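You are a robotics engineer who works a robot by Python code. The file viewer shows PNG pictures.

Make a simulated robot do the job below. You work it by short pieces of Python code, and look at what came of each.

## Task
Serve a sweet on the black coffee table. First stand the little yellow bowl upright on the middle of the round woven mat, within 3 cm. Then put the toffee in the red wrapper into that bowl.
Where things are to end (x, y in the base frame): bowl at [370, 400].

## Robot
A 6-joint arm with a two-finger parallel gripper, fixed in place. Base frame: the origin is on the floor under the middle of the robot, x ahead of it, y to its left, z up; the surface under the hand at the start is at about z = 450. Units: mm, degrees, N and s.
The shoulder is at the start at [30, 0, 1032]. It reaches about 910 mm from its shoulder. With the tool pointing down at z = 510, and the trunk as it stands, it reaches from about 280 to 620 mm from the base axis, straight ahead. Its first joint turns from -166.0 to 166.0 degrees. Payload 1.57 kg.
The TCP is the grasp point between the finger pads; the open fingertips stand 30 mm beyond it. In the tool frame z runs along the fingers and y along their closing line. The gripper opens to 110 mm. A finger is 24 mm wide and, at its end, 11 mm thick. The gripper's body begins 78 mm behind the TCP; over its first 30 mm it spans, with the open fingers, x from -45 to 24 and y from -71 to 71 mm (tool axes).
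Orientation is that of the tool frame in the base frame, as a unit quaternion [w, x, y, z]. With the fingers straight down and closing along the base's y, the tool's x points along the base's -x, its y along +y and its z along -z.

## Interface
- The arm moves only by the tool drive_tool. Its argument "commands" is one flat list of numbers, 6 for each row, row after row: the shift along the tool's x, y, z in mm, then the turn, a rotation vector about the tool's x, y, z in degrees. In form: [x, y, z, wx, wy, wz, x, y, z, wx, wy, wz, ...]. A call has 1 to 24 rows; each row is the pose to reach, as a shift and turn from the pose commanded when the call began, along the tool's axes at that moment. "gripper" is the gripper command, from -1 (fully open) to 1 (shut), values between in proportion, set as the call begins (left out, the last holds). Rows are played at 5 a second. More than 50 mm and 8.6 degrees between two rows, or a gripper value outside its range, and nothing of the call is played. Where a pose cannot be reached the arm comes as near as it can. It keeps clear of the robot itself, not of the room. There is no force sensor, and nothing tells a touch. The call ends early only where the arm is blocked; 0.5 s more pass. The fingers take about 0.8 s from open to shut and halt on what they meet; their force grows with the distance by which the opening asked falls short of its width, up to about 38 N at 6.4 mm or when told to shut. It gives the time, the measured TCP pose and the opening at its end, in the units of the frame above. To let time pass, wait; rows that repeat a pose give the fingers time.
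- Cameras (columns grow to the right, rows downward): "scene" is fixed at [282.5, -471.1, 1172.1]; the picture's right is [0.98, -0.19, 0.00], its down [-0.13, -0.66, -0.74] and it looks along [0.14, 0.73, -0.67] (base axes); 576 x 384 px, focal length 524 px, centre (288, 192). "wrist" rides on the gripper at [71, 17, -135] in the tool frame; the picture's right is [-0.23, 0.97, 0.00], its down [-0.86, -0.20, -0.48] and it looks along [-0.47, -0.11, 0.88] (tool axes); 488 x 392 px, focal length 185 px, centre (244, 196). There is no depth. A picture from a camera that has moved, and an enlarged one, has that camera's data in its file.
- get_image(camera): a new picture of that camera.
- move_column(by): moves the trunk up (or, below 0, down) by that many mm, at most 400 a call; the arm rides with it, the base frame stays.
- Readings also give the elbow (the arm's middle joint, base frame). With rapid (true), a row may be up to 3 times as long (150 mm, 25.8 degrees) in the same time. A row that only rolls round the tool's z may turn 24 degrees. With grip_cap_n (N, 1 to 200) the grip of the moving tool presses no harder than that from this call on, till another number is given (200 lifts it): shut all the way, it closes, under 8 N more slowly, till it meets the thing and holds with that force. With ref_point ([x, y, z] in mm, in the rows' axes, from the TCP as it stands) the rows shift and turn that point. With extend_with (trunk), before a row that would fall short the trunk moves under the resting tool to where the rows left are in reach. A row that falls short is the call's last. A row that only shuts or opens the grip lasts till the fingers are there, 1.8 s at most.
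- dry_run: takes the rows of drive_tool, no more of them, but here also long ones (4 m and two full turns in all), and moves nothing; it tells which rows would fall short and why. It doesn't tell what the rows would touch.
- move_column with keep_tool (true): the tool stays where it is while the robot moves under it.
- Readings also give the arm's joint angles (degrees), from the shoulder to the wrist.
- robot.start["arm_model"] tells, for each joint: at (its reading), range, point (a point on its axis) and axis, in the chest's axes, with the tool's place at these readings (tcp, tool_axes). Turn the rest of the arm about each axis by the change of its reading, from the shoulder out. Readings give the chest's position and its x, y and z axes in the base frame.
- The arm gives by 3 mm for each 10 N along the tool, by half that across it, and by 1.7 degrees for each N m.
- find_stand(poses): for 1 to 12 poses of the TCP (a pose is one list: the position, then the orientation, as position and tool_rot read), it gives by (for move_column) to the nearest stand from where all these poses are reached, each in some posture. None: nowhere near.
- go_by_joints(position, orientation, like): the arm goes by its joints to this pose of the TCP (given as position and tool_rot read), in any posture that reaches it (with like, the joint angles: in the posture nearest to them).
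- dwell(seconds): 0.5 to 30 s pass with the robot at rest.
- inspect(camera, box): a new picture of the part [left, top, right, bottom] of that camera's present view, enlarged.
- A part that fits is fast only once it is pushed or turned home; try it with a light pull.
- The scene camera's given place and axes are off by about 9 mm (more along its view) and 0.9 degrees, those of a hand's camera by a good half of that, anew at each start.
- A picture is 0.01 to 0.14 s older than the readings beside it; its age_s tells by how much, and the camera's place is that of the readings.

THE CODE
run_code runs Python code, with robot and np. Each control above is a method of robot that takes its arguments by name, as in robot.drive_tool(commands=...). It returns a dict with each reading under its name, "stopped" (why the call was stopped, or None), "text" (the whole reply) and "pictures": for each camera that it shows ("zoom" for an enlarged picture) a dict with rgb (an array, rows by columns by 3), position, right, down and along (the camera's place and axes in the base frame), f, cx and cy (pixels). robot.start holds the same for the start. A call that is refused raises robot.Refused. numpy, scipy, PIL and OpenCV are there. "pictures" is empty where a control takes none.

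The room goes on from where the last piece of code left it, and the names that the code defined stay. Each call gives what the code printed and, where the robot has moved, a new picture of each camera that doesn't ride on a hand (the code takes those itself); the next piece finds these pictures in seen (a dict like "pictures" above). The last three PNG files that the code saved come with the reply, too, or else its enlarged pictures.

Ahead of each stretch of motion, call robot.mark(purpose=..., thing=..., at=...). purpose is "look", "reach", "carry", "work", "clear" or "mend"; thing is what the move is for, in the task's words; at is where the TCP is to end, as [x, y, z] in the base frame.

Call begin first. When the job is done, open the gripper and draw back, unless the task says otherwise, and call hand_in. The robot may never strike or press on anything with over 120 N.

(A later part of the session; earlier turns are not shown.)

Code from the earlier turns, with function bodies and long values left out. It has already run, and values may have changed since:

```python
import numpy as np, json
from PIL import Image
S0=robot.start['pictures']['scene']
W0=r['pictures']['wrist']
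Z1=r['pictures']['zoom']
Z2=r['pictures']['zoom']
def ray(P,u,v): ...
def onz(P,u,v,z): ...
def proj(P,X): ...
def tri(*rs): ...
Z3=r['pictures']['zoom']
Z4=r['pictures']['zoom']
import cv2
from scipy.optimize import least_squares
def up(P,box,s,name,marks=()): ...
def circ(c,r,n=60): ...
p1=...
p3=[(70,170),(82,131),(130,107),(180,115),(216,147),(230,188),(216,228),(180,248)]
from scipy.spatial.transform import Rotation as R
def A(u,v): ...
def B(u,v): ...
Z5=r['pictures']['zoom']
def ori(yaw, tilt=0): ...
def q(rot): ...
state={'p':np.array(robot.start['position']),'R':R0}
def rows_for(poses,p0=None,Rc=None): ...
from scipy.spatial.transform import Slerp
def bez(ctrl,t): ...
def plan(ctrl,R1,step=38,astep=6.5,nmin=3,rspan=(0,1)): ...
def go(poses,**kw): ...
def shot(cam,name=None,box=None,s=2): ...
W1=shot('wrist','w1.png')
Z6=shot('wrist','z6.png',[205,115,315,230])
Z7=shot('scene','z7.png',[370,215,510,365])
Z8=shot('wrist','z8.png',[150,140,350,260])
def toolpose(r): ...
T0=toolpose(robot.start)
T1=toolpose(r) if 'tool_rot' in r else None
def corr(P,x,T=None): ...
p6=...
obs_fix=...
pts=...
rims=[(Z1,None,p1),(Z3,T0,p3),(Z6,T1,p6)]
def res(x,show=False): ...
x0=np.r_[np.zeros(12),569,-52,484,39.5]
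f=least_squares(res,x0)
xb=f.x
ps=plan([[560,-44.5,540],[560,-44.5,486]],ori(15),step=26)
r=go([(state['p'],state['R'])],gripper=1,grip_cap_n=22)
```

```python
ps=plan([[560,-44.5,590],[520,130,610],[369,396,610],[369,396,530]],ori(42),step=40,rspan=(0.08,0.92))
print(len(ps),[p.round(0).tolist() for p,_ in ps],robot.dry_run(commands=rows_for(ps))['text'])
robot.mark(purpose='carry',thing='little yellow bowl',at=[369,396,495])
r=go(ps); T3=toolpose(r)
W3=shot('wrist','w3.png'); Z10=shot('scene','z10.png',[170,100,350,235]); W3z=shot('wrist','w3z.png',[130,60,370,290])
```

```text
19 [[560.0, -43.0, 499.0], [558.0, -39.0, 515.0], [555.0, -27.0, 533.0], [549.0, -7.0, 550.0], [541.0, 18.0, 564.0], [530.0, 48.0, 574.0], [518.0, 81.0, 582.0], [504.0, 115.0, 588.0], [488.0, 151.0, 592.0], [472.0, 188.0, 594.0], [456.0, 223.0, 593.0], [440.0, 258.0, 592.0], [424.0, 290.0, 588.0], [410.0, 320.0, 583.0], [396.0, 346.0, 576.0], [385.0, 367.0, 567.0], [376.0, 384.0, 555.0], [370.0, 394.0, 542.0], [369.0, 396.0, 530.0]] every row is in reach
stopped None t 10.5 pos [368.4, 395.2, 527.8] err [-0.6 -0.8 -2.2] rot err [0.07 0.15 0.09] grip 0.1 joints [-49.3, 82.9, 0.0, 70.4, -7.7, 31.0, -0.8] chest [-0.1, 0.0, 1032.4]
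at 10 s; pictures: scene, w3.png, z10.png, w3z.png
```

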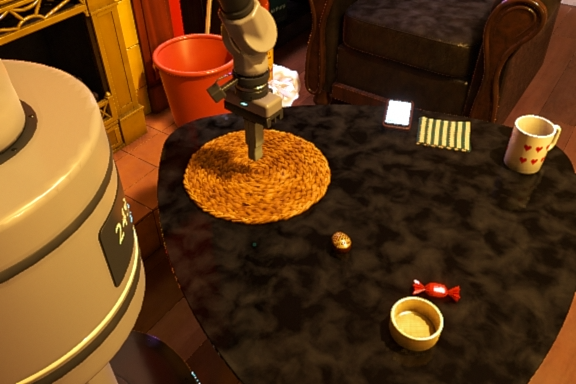

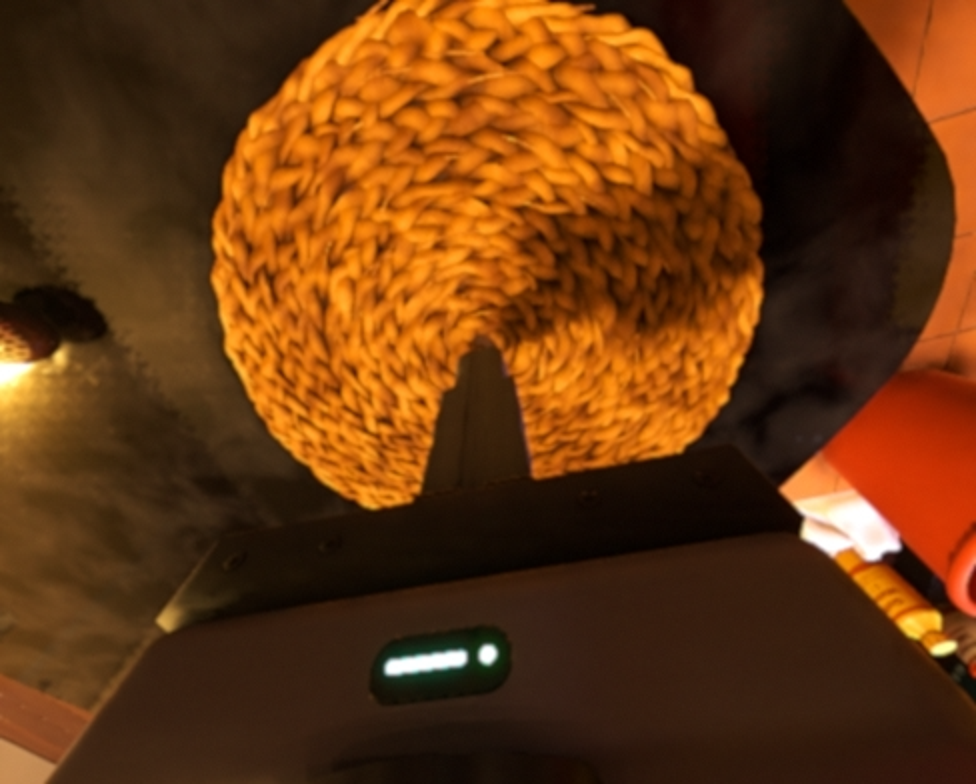

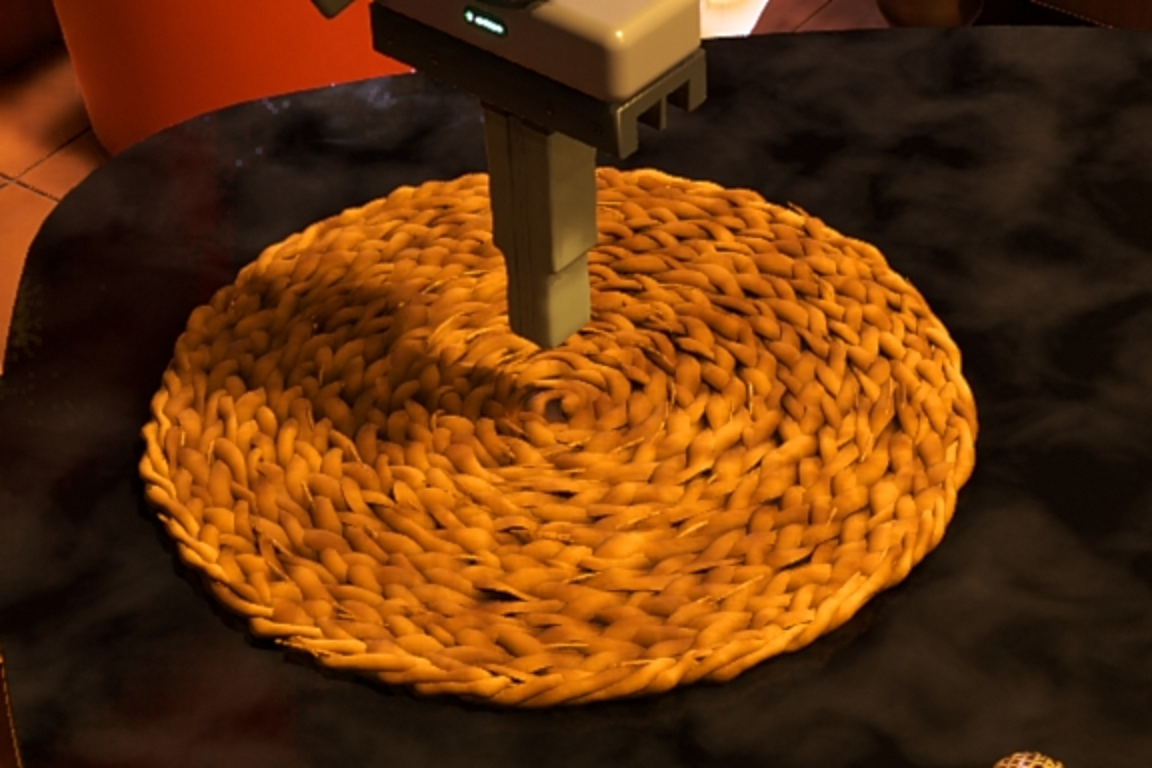

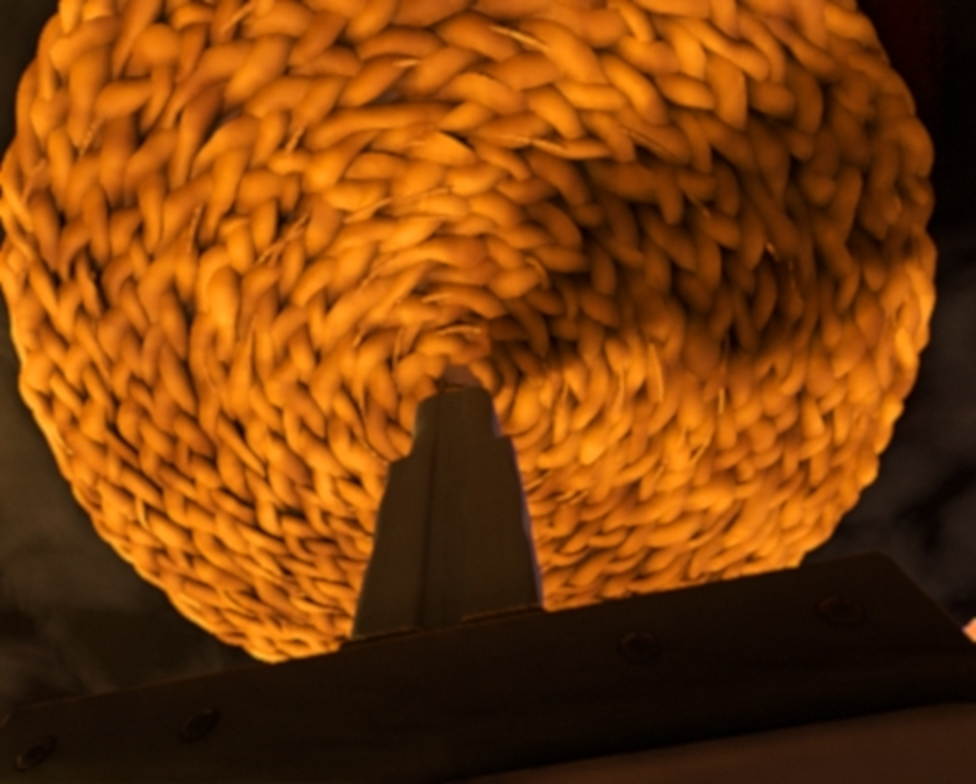

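```python
Z11=shot('scene','z11.png',[370,265,480,365])
up(Z11,(130,30,450,370),3,'a.png',[proj(corr(Z11,xb),p) for p in circ(xb[12:15],xb[15])])
print(r['text'])
```

```text
time_s: 10.5
position: [368.4, 395.2, 527.8]
tool_rot: [-0.001, -0.359, 0.933, 0.001]
grip_width: 0.1
joint angles: [-49.3, 82.9, 0.0, 70.4, -7.7, 31.0, -0.8]
elbow: [255.9, 266.1, 1037.2]
joints allow a turn about the tool's z of: [170.0, -170.0]
trunk travel left (down, up): [-25.0, 565.0]
chest position: [-0.1, 0.0, 1032.4]
chest axes: [[1.0, 0.0, 0.0], [0.0, 1.0, 0.0001], [0.0, -0.0001, 1.0]]
at 10 s; pictures: z11.png, a.png
```

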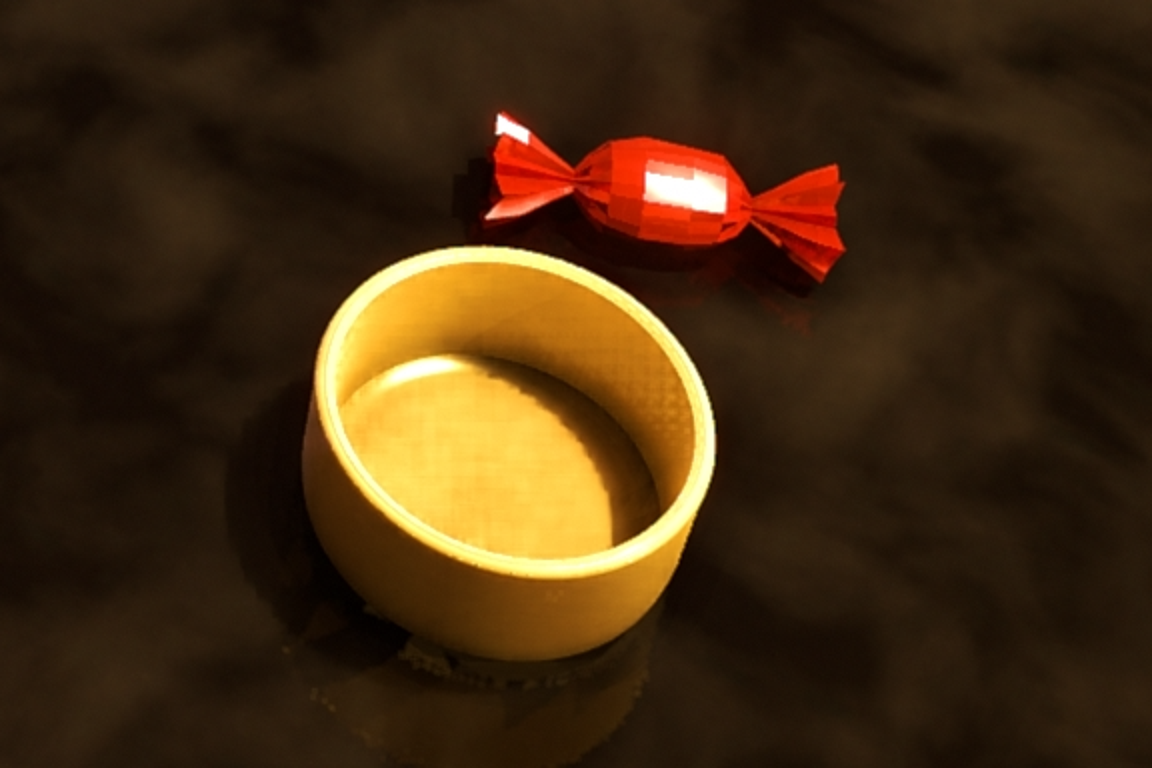

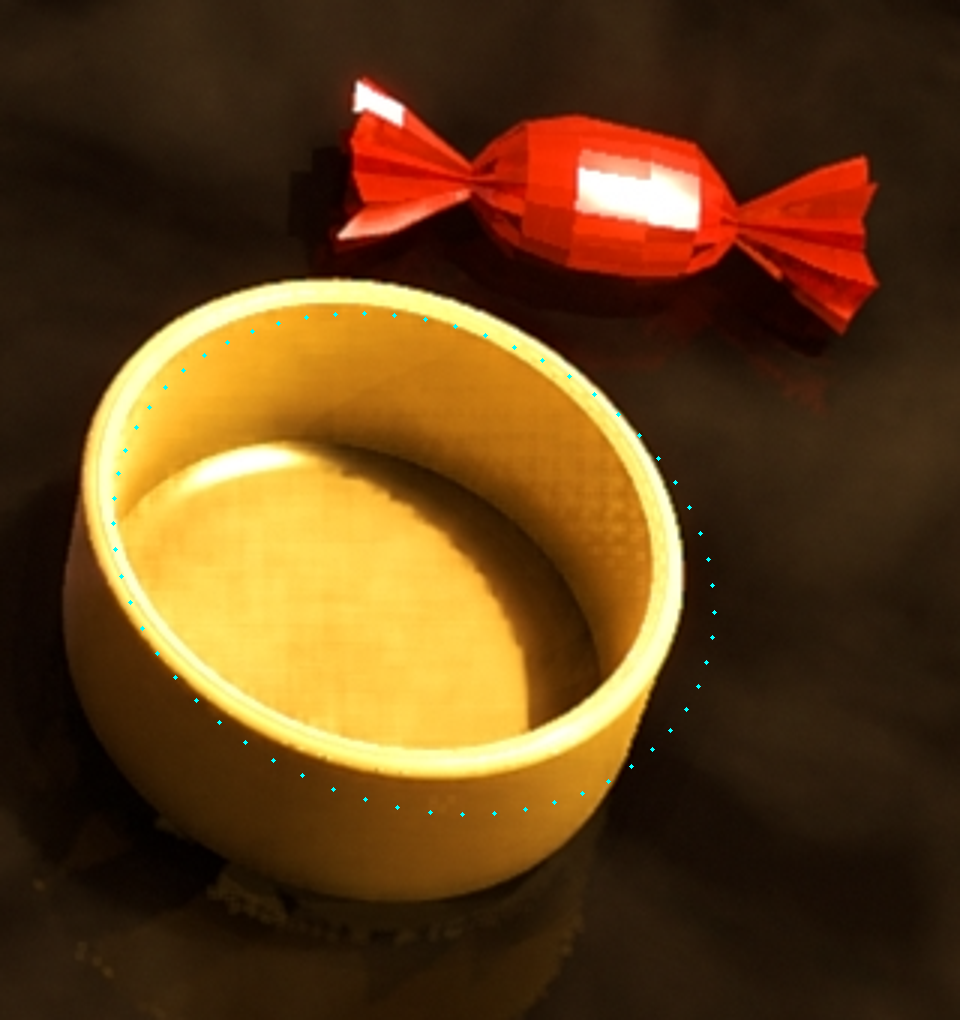

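```python
Q=corr(Z11,xb)
pn=[A(*p) for p in [(84,465),(115,372),(200,308),(335,278),(480,310),(600,385),(683,565),(660,665),(570,750),(430,778),(300,753),(180,680),(110,575)]]
X=np.array([onz(Q,u,v,485) for u,v in pn]); f=least_squares(lambda q:np.hypot(X[:,0]-q[0],X[:,1]-q[1])-q[2],[560,-40,38]); cb=f.x; print(cb,f.fun.round(1))
# lower outline
pl=[A(*p) for p in [(63,610),(80,700),(160,810),(270,875),(400,899),(520,873),(600,805)]]
for z in (448,450,452,454,456):
    X=np.array([onz(Q,u,v,z) for u,v in pl]); print(z,np.hypot(X[:,0]-cb[0],X[:,1]-cb[1]).round(1))
# reflection of rim
print([ (z,np.hypot(*(onz(Q,*A(535,1020),z)[:2]-cb[:2])).round(1)) for z in (405,410,415,420)])
# mat centre with new views
for uv in [(460/2,375/2)]:
    print(tri(ray(corr(Z2,xb),277,189),ray(corr(Z4,xb,T0),230,159),ray(corr(W3z,xb,T3),*uv)))
Z12=shot('scene','z12.png',[380,290,460,380])
```

```text
[557.38858126 -38.75975271  39.70511239] [ 0.1  0.5 -0.2  0.  -0.2  0.4 -0.3 -0.2  0.1  0.   0.2  0.2 -0.8]
448 [38.3 36.7 35.2 34.4 34.7 36.1 37.7]
450 [38.3 37.3 36.3 35.7 35.9 36.8 37.9]
452 [38.5 37.9 37.4 37.1 37.1 37.6 38.1]
454 [38.6 38.6 38.6 38.4 38.3 38.4 38.4]
456 [38.9 39.3 39.8 39.7 39.6 39.3 38.7]
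[(405, np.float64(40.0)), (410, np.float64(41.0)), (415, np.float64(42.3)), (420, np.float64(43.8))]
(array([366.03747402, 390.98671218, 460.13431857]), [np.float64(1.1268520261260737), np.float64(0.3364486633076503), np.float64(1.3731548579726691)])
at 10 s; pictures: z12.png
```

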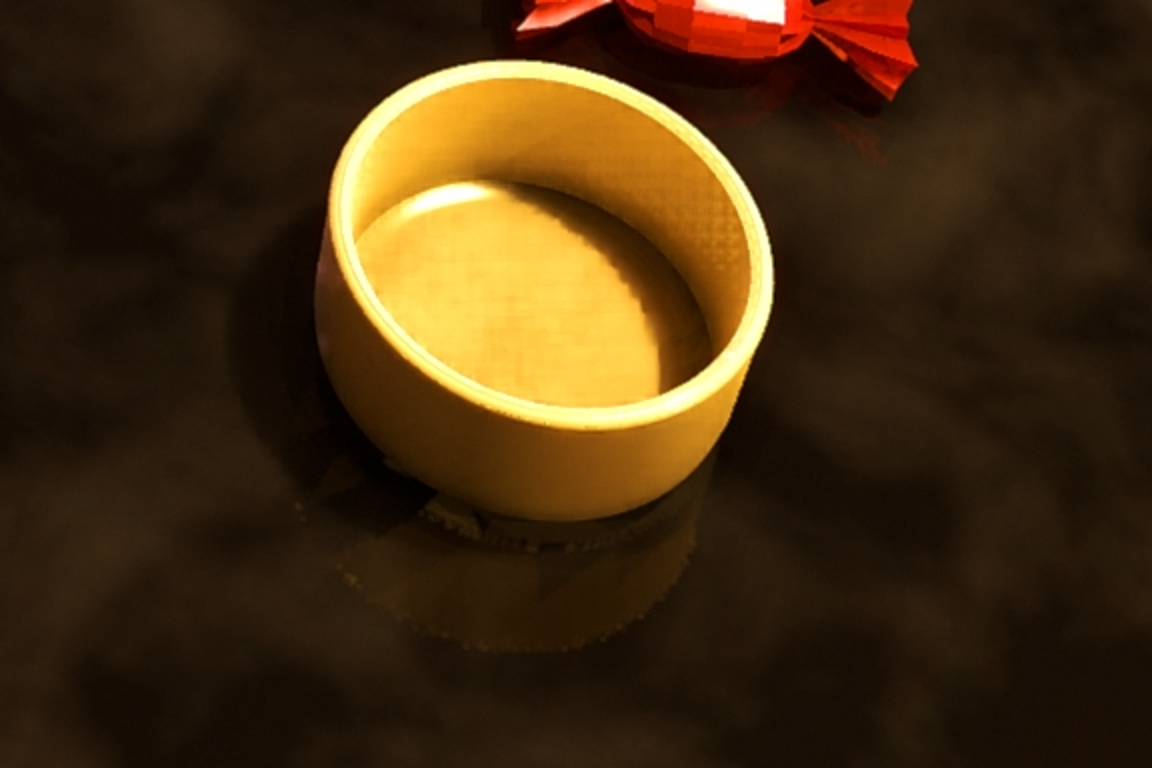

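```python
Q=corr(Z12,xb)
print([ (z,np.hypot(*(onz(Q,535/2,652/2,z)[:2]-cb[:2])).round(1)) for z in (400,405,410,415,420)])
def plan2(segs,R1,step=40,astep=6.5,nmin=3,rspan=(0,1),lin=0.3):
    P=[state['p']]
    for c in segs:
        ctrl=[P[-1]]+[np.array(x,float) for x in c]
        P+=[bez(ctrl,t) for t in np.linspace(0,1,200)[1:]]
    P=np.array(P); s=np.r_[0,np.cumsum(np.linalg.norm(np.diff(P,axis=0),axis=1))]; L=s[-1]
    sl=Slerp([0,1],R.concatenate([state['R'],R1]))
    for n in range(nmin,25):
        u=np.arange(0,n+1)/n; e=lin*u+(1-lin)*(0.5-0.5*np.cos(np.pi*u))
        pts=np.array([[np.interp(x*L,s,P[:,k]) for k in range(3)] for x in e])
        rs=sl(np.clip((e-rspan[0])/(rspan[1]-rspan[0]),0,1))
        if np.linalg.norm(np.diff(pts,axis=0),axis=1).max()<=step and np.degrees((rs[:-1].inv()*rs[1:]).magnitude()).max()<=astep: break
    return [(pts[i],rs[i]) for i in range(1,n+1)]
g=[557.6,-38.8]
ps=plan2([[[400,330,590],[g[0],g[1],640],[g[0],g[1],545]],[[g[0],g[1],484]]],ori(20),step=40,rspan=(0.0,0.85),lin=0.2)
print(len(ps),[p.round(0).tolist() for p,_ in ps],robot.dry_run(commands=rows_for(ps))['text'])
robot.mark(purpose='mend',thing='little yellow bowl',at=[g[0],g[1],484])
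r=go(ps,gripper=-1,grip_cap_n=200)
W4=shot('wrist','w4.png',[130,110,370,290]); T4=toolpose(r); Z13=shot('scene','z13.png',[360,250,500,375])
```

```text
[(400, np.float64(33.7)), (405, np.float64(36.4)), (410, np.float64(39.2)), (415, np.float64(42.0)), (420, np.float64(44.9))]
21 [[372.0, 390.0, 535.0], [376.0, 380.0, 541.0], [383.0, 365.0, 549.0], [391.0, 346.0, 557.0], [402.0, 323.0, 564.0], [413.0, 296.0, 572.0], [426.0, 266.0, 579.0], [440.0, 234.0, 585.0], [455.0, 199.0, 591.0], [471.0, 164.0, 595.0], [486.0, 128.0, 597.0], [502.0, 92.0, 598.0], [516.0, 57.0, 597.0], [531.0, 24.0, 592.0], [543.0, -5.0, 584.0], [553.0, -29.0, 569.0], [558.0, -39.0, 545.0], [558.0, -39.0, 523.0], [558.0, -39.0, 505.0], [558.0, -39.0, 492.0], [558.0, -39.0, 484.0]] every row is in reach
stopped None t 15.0 pos [557.1, -39.9, 482.7] err [-0.5 -1.1 -1.3] rot err [-0.15  0.21  0.04] grip 109.7 joints [4.2, 91.8, 0.0, 58.8, -9.0, 34.2, -32.7] chest [-0.1, 0.1, 1032.4]
at 15 s; pictures: scene, w4.png, z13.png
```

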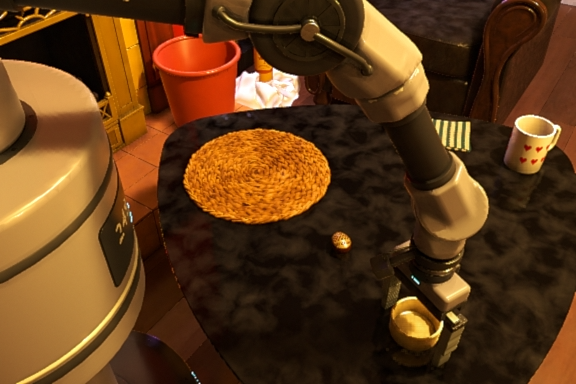

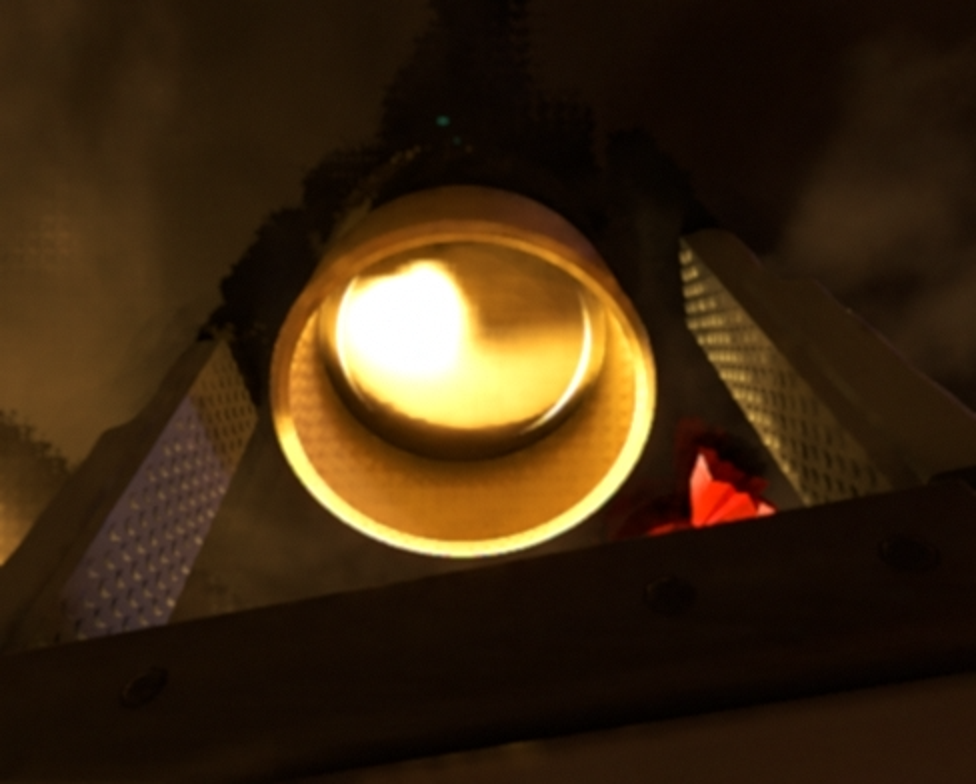

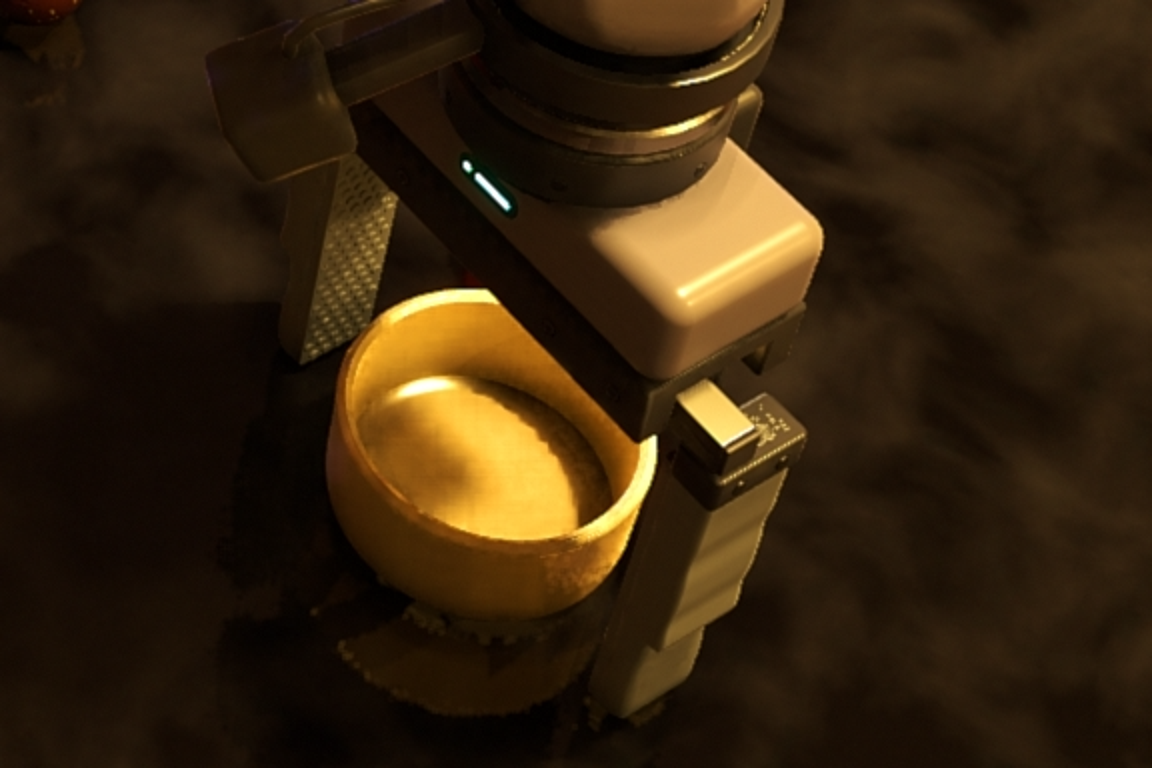

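```python
r=go([(state['p'],state['R'])],gripper=1)
W5a=shot('wrist','w5a.png',[130,110,370,290]); T5a=toolpose(r)
robot.mark(purpose='carry',thing='little yellow bowl',at=[368,395,494])
r=go(plan2([[[g[0],g[1],502]]],state['R'],step=8))
W5=shot('wrist','w5.png',[130,110,370,290]); T5=toolpose(r); Z14=shot('scene','z14.png',[360,250,500,375])
```

```text
stopped None t 16.3 pos [556.9, -38.0, 483.1] err [-0.7  0.8 -0.9] rot err [-0.13  0.09  0.04] grip 77.3 joints [4.1, 91.8, 0.0, 58.9, -9.0, 34.1, -32.7] chest [-0.1, 0.1, 1032.4]
stopped None t 17.4 pos [557.8, -38.3, 501.8] err [ 0.2  0.5 -0.2] rot err [-0.13  0.09  0.04] grip 77.3 joints [4.1, 88.5, 0.0, 62.4, -8.9, 33.7, -32.6] chest [-0.1, 0.1, 1032.4]
at 17 s; pictures: scene, w5a.png, w5.png, z14.png
```

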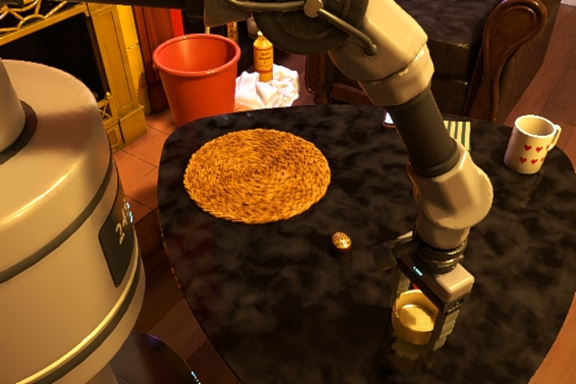

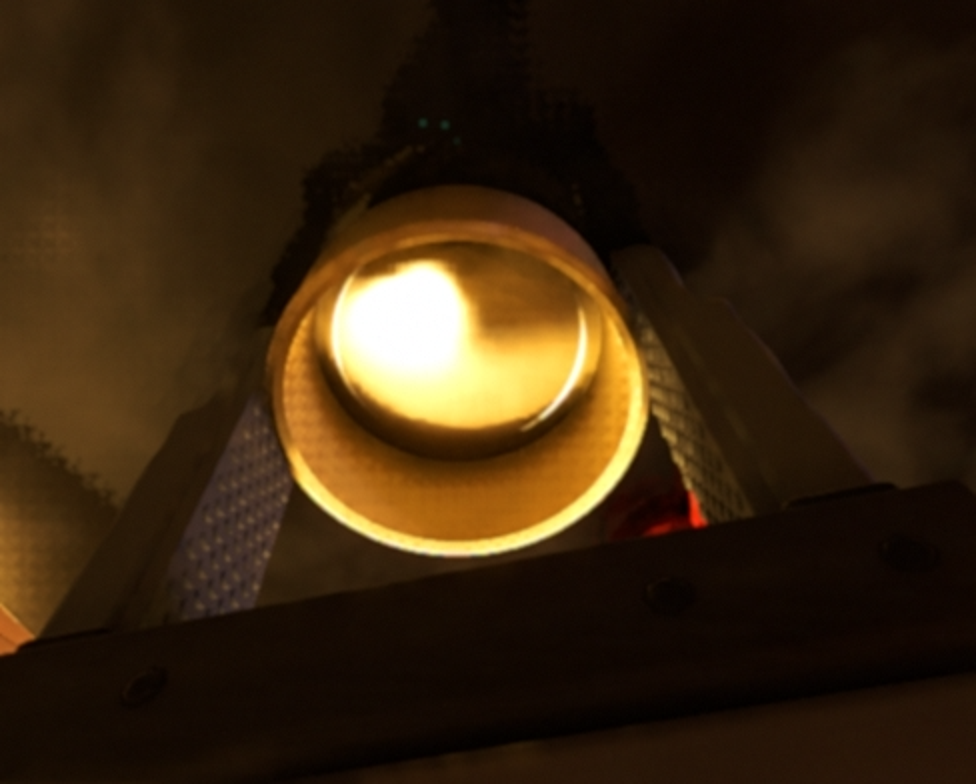

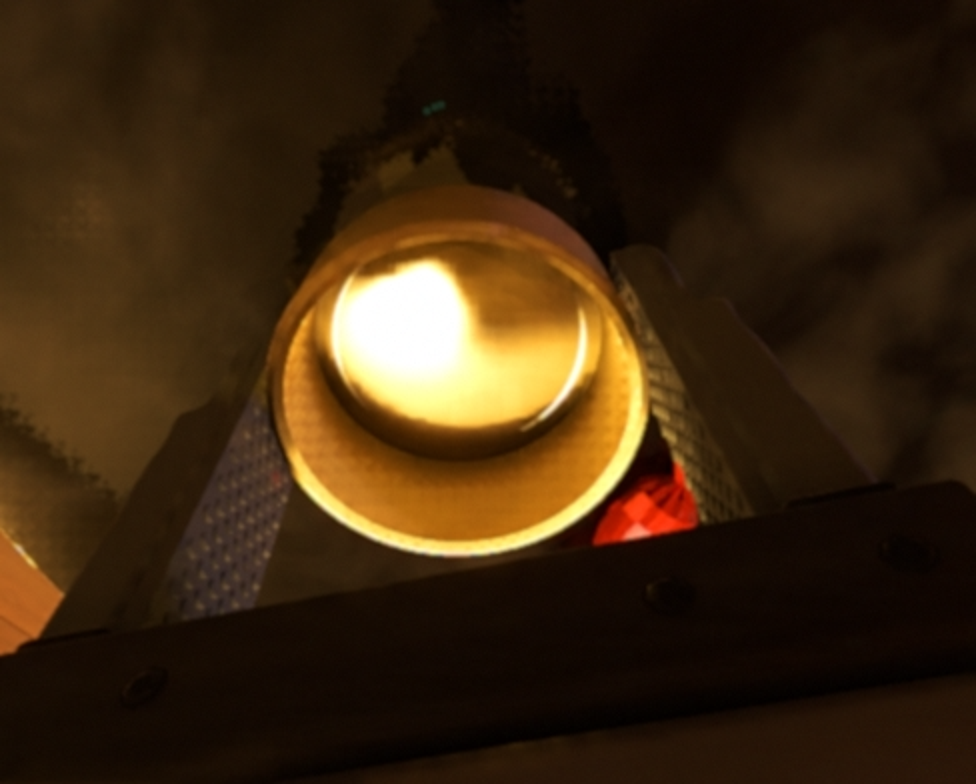

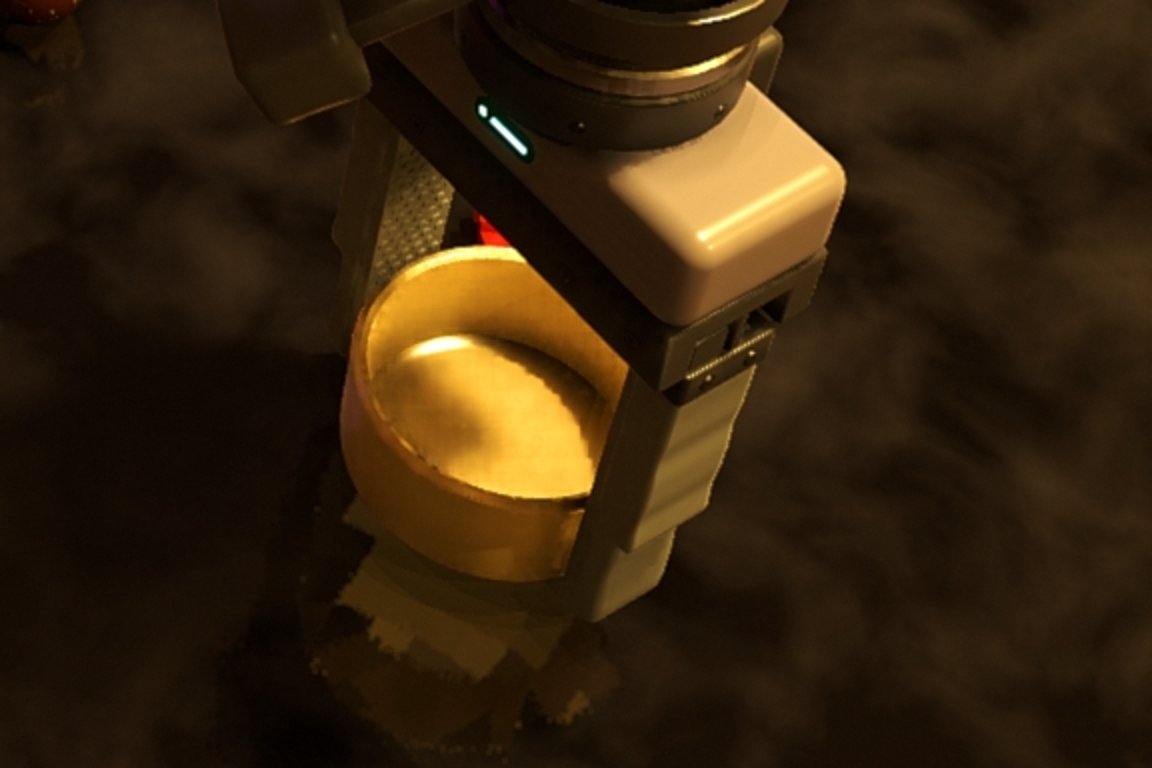

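```python
def ortho(P,z,c=(367,392),h=170,res=1.0):
    xs=np.arange(-h,h,res); GX,GY=np.meshgrid(c[0]+xs,c[1]+xs,indexing='ij')
    d=np.stack([GX,GY,np.full_like(GX,z)],-1)-P['position']; a=d@P['along']
    u=P['cx']+P['f']*(d@P['right'])/a-0.5; v=P['cy']+P['f']*(d@P['down'])/a-0.5
    return cv2.remap(np.ascontiguousarray(P['rgb']),u.astype(np.float32),v.astype(np.float32),cv2.INTER_LINEAR)
def hp(a):
    g_=np.log(a[...,0].astype(float)+10); return cv2.GaussianBlur(g_,(0,0),1.2)-cv2.GaussianBlur(g_,(0,0),6)
Qa,Qb,Qc=corr(Z2,xb),corr(Z4,xb,T0),corr(W3z,xb,T3)
for z in range(450,468,2):
    a,b,c=[hp(ortho(P,z)) for P in (Qa,Qb,Qc)]
    out=[]
    for i,j in((a,b),(a,c),(b,c)):
        t=j[90:160,100:160].astype(np.float32); m=cv2.matchTemplate(i[78:172,88:172].astype(np.float32),t,cv2.TM_CCOEFF_NORMED)
        k=np.unravel_index(m.argmax(),m.shape); out.append((int(k[0]-12),int(k[1]-12),round(float(m.max()),2)))
    print(z,out)
o=ortho(Qa,457); Image.fromarray(np.hstack([o,ortho(Qb,457),ortho(Qc,457)])).save('o.png')
m=((o[...,0]>70)&(o[...,0].astype(int)-o[...,2]>50)).astype(np.uint8); m=cv2.morphologyEx(m,cv2.MORPH_CLOSE,np.ones((7,7),np.uint8))
cn=max(cv2.findContours(m,cv2.RETR_EXTERNAL,cv2.CHAIN_APPROX_NONE)[0],key=cv2.contourArea); e=cv2.fitEllipse(cn); print(e, 'centre',367-170+e[0][1],392-170+e[0][0])
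```

```text
450 [(1, 7, 0.87), (0, 10, 0.71), (-1, 3, 0.86)]
452 [(0, 6, 0.86), (0, 8, 0.72), (-1, 2, 0.88)]
454 [(0, 5, 0.87), (-1, 6, 0.73), (-1, 1, 0.87)]
456 [(0, 3, 0.88), (0, 3, 0.74), (0, 0, 0.88)]
458 [(-1, 2, 0.87), (0, 1, 0.74), (0, 0, 0.86)]
460 [(-1, 0, 0.89), (0, -2, 0.73), (1, -2, 0.85)]
462 [(-1, -2, 0.87), (0, -4, 0.73), (1, -2, 0.85)]
464 [(-2, -3, 0.89), (0, -6, 0.72), (1, -3, 0.82)]
466 [(-2, -5, 0.88), (0, -8, 0.69), (2, -4, 0.82)]
((174.06787109375, 172.6696014404297), (309.3962097167969, 314.8382873535156), 72.12680053710938) centre 369.6696014404297 396.06787109375
at 17 s; pictures: o.png
```

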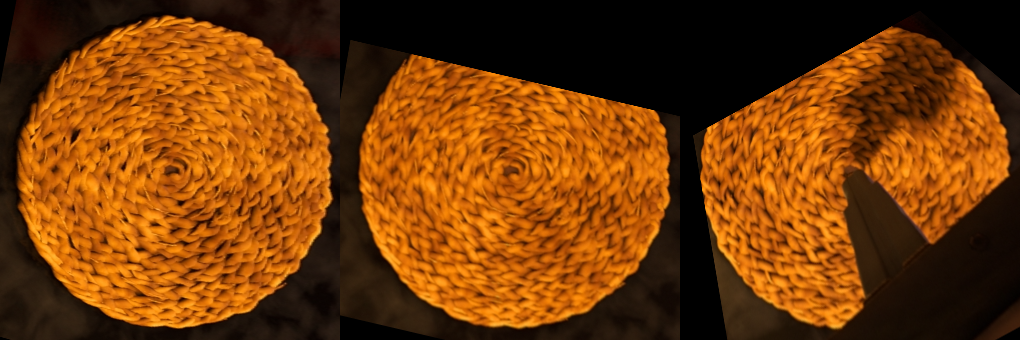

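```python
b=[370,397.5]
ps=plan2([[[g[0],g[1],590],[470,180,580],[b[0],b[1],610],[b[0],b[1],520]],[[b[0],b[1],497]]],ori(42),step=36,rspan=(0.05,0.9),lin=0.15)
ps.append((np.array([b[0],b[1],493.0]),ps[-1][1]))
print(len(ps),[p.round(0).tolist() for p,_ in ps])
if len(ps)<=24:
    robot.mark(purpose='carry',thing='little yellow bowl',at=[b[0],b[1],493])
    r=go(ps); T6=toolpose(r)
    W6=shot('wrist','w6.png',[130,110,370,290]); Z15=shot('scene','z15.png',[210,120,310,210])
```

```text
24 [[557.0, -38.0, 508.0], [556.0, -36.0, 518.0], [554.0, -29.0, 529.0], [548.0, -16.0, 541.0], [541.0, 3.0, 551.0], [531.0, 25.0, 559.0], [521.0, 50.0, 566.0], [509.0, 79.0, 571.0], [496.0, 109.0, 576.0], [483.0, 140.0, 579.0], [469.0, 173.0, 581.0], [455.0, 206.0, 582.0], [441.0, 238.0, 582.0], [427.0, 270.0, 581.0], [414.0, 300.0, 578.0], [401.0, 328.0, 574.0], [390.0, 353.0, 568.0], [380.0, 375.0, 558.0], [373.0, 390.0, 544.0], [370.0, 397.0, 527.0], [370.0, 398.0, 513.0], [370.0, 398.0, 503.0], [370.0, 398.0, 497.0], [370.0, 398.0, 493.0]]
stopped None t 22.5 pos [370.3, 398.6, 494.4] err [0.3 1.1 1.4] rot err [-0.07 -0.15 -0.06] grip 77.3 joints [-49.5, 89.1, 0.0, 63.2, -8.3, 32.1, -0.6] chest [-0.3, -0.2, 1032.5]
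at 23 s; pictures: scene, w6.png, z15.png
```

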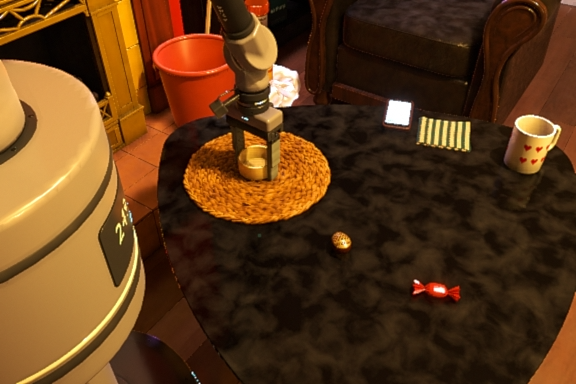

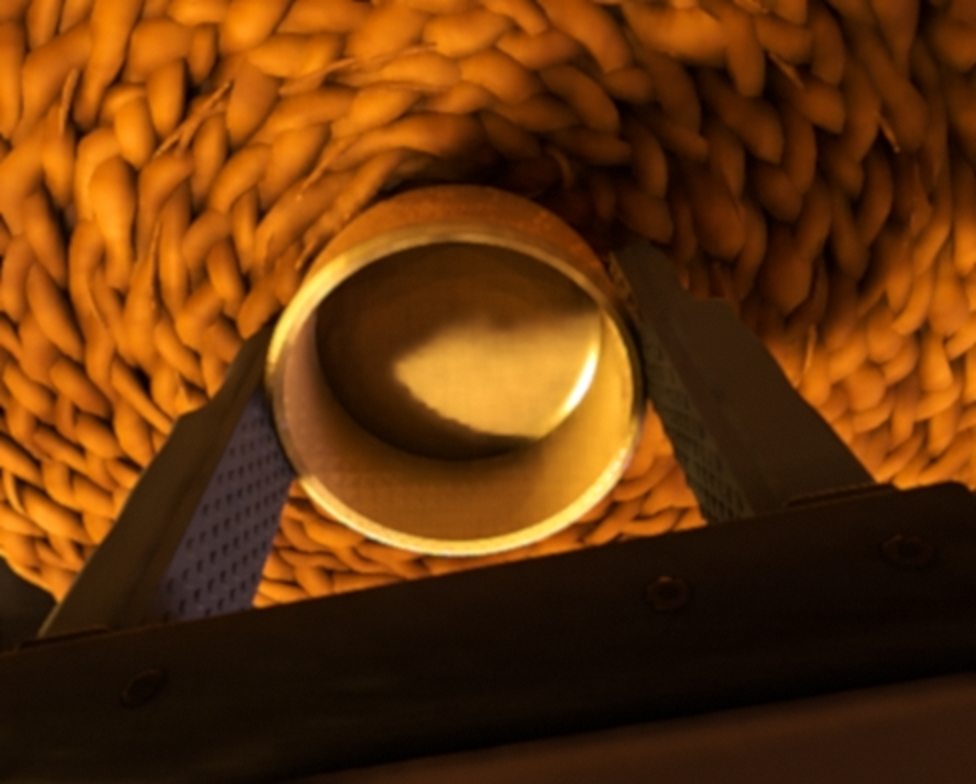

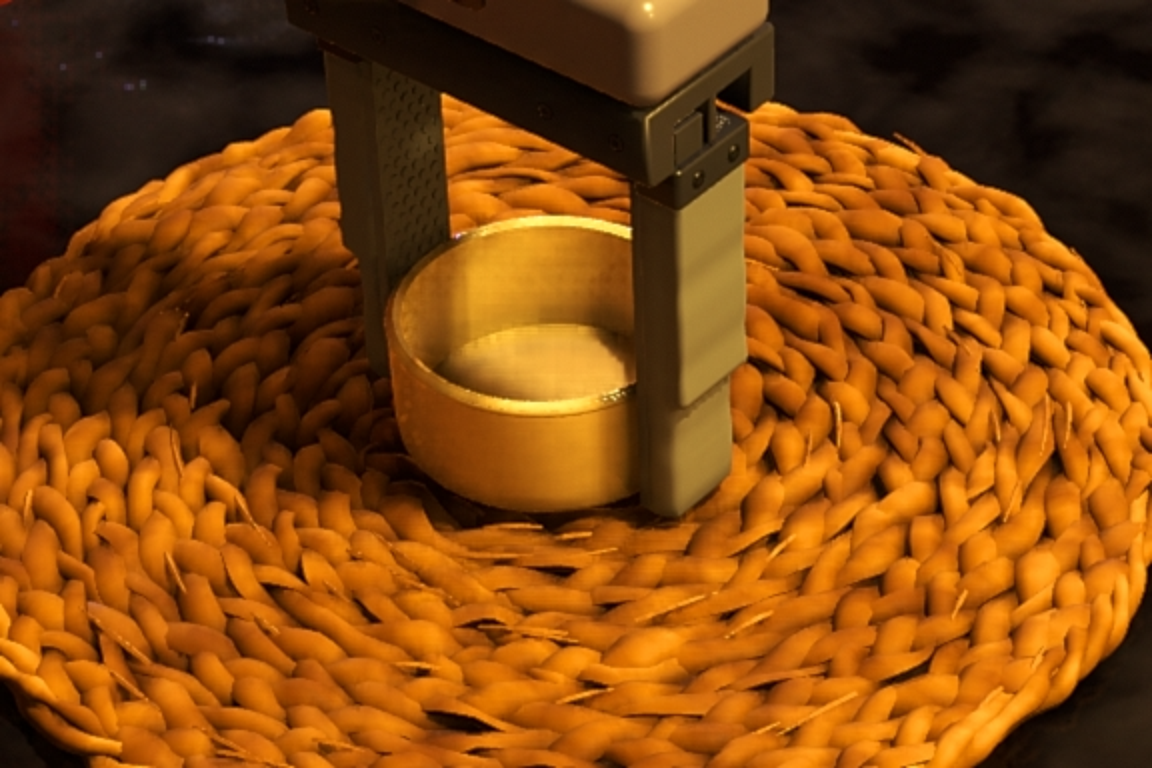

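```python
def gcmd(w): return float(1-2*w/110)
robot.mark(purpose='clear',thing='little yellow bowl',at=[b[0],b[1],548])
r=go([(state['p'],state['R'])],gripper=gcmd(102))
if r['grip_width']>95:
    r=go(plan2([[[b[0],b[1],548]]],state['R'],step=24,lin=0.5)); T7=toolpose(r)
    W7=shot('wrist','w7.png',[170,100,330,240]); Z16=shot('scene','z16.png',[210,120,310,210])
tc=np.array([621.2,25.0,457.0]); Rg=ori(-23.2,20)
zt=Rg.apply([0,0,1]); xt=Rg.apply([1,0,0])
tip=tc+zt*3.5
G=tip-30*zt; print(G,'low corner',tip+12*xt)
pre=G-zt*50
ps=plan2([[[b[0]+30,b[1]-50,600],pre-zt*90,pre]],Rg,step=40,rspan=(0,0.95))
print(len(ps),[p.round(0).tolist() for p,_ in ps],robot.dry_run(commands=rows_for(ps+[(G,Rg)]))['text'])
```

```text
stopped None t 23.3 pos [369.3, 397.7, 492.3] err [-0.7  0.2 -0.7] rot err [-0.07 -0.15  0.2 ] grip 102.5 joints [-49.5, 89.4, 0.0, 62.9, -8.3, 32.1, -0.6] chest [-0.1, 0.1, 1032.3]
stopped None t 24.3 pos [371.0, 398.1, 548.3] err [1.  0.6 0.3] rot err [ 0.04 -0.11 -0.06] grip 102.5 joints [-49.5, 80.1, 0.0, 72.5, -8.2, 31.5, -0.4] chest [-0.2, 0.0, 1032.4]
[612.86938579  28.57050581 481.90185445] low corner [611.93581345  28.97063543 449.60683411]
16 [[375.0, 389.0, 555.0], [383.0, 376.0, 562.0], [394.0, 357.0, 570.0], [407.0, 333.0, 576.0], [424.0, 305.0, 582.0], [442.0, 275.0, 586.0], [461.0, 242.0, 589.0], [481.0, 208.0, 590.0], [501.0, 174.0, 589.0], [521.0, 141.0, 586.0], [540.0, 111.0, 581.0], [557.0, 85.0, 573.0], [572.0, 63.0, 563.0], [585.0, 47.0, 552.0], [593.0, 38.0, 539.0], [597.0, 35.0, 529.0]] every row is in reach
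at 24 s; pictures: scene, w7.png, z16.png
```

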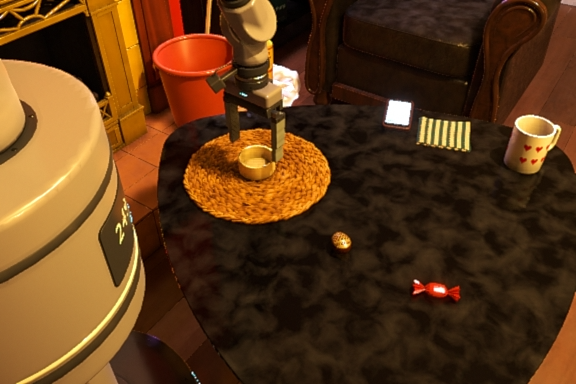

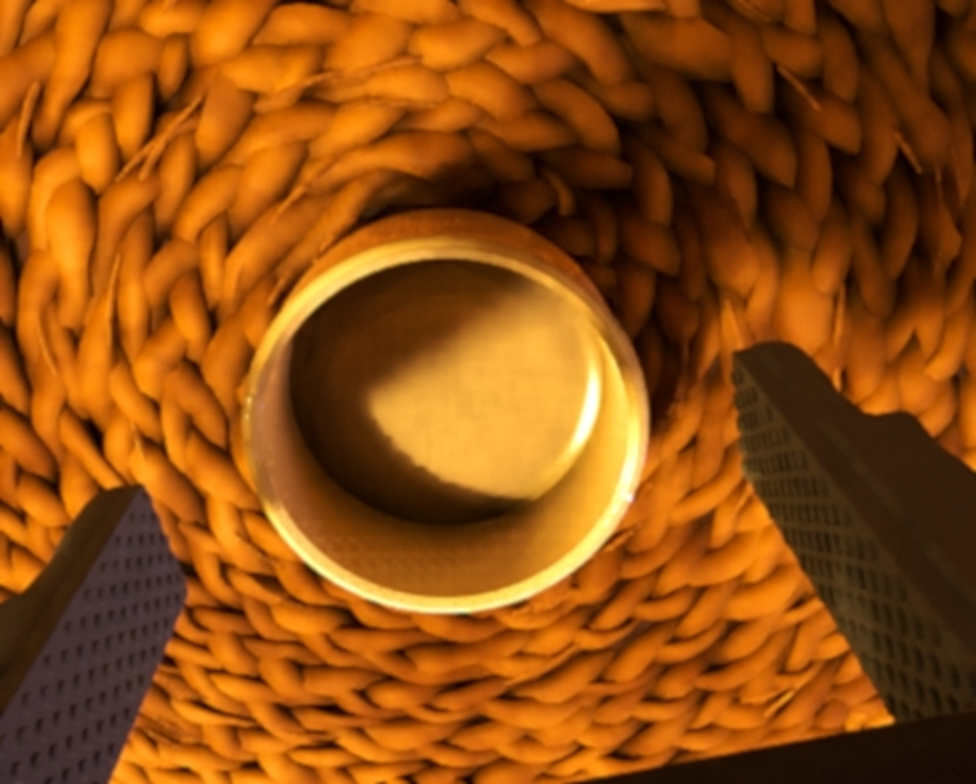

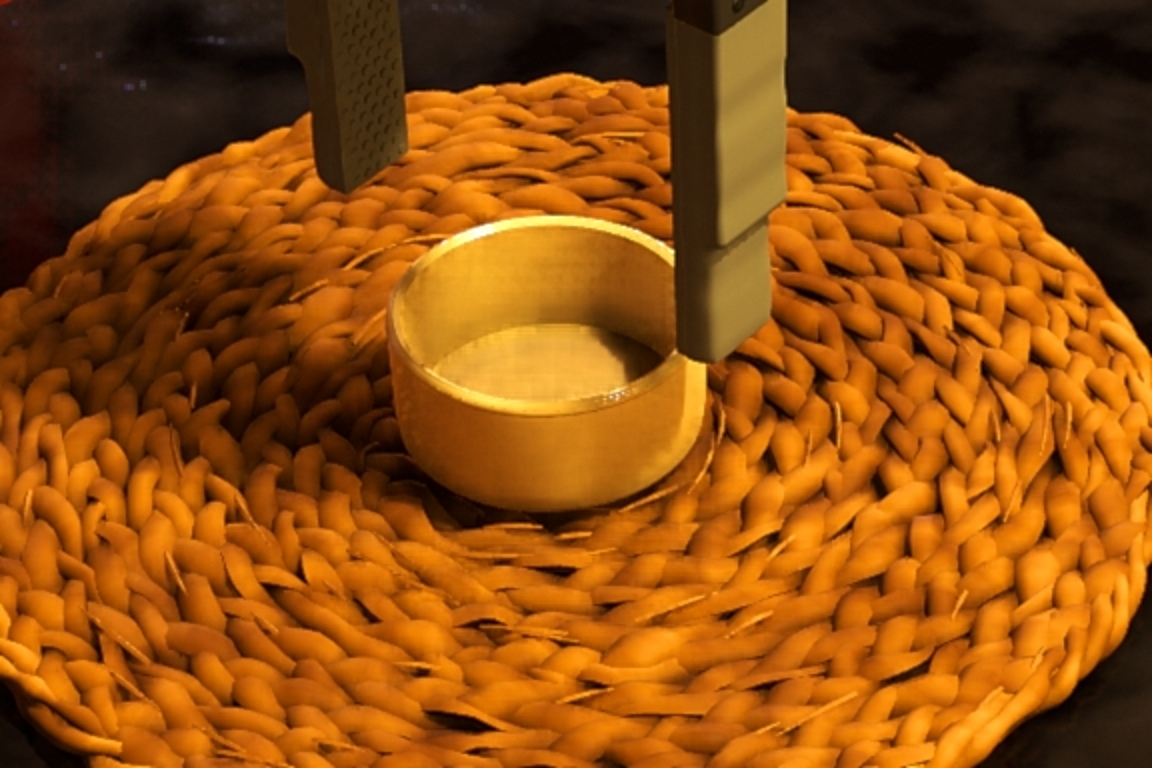

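```python
robot.mark(purpose='reach',thing='toffee in the red wrapper',at=[float(x) for x in G.round(1)])
r=go(ps,gripper=gcmd(56)); T8=toolpose(r)
W8=shot('wrist','w8.png',[190,110,310,230]); Z17=shot('scene','z17.png',[380,225,490,325])
Qw=corr(W8,xb,T8)
print('pred necks (2x px)',2*proj(Qw,[603.9,32.5,456.5]),2*proj(Qw,[638.6,17.6,457.4]))
```

```text
stopped None t 27.9 pos [596.6, 36.4, 528.4] err [-0.6  1.1 -0.5] rot err [-0.03 -0.11 -0.01] grip 55.9 joints [-7.9, 83.0, 0.0, 75.6, -70.9, 12.7, 93.7] chest [-0.2, 0.1, 1032.4]
pred necks (2x px) [418.1876143  313.44953107] [463.75172677 470.84204266]
at 28 s; pictures: scene, w8.png, z17.png
```

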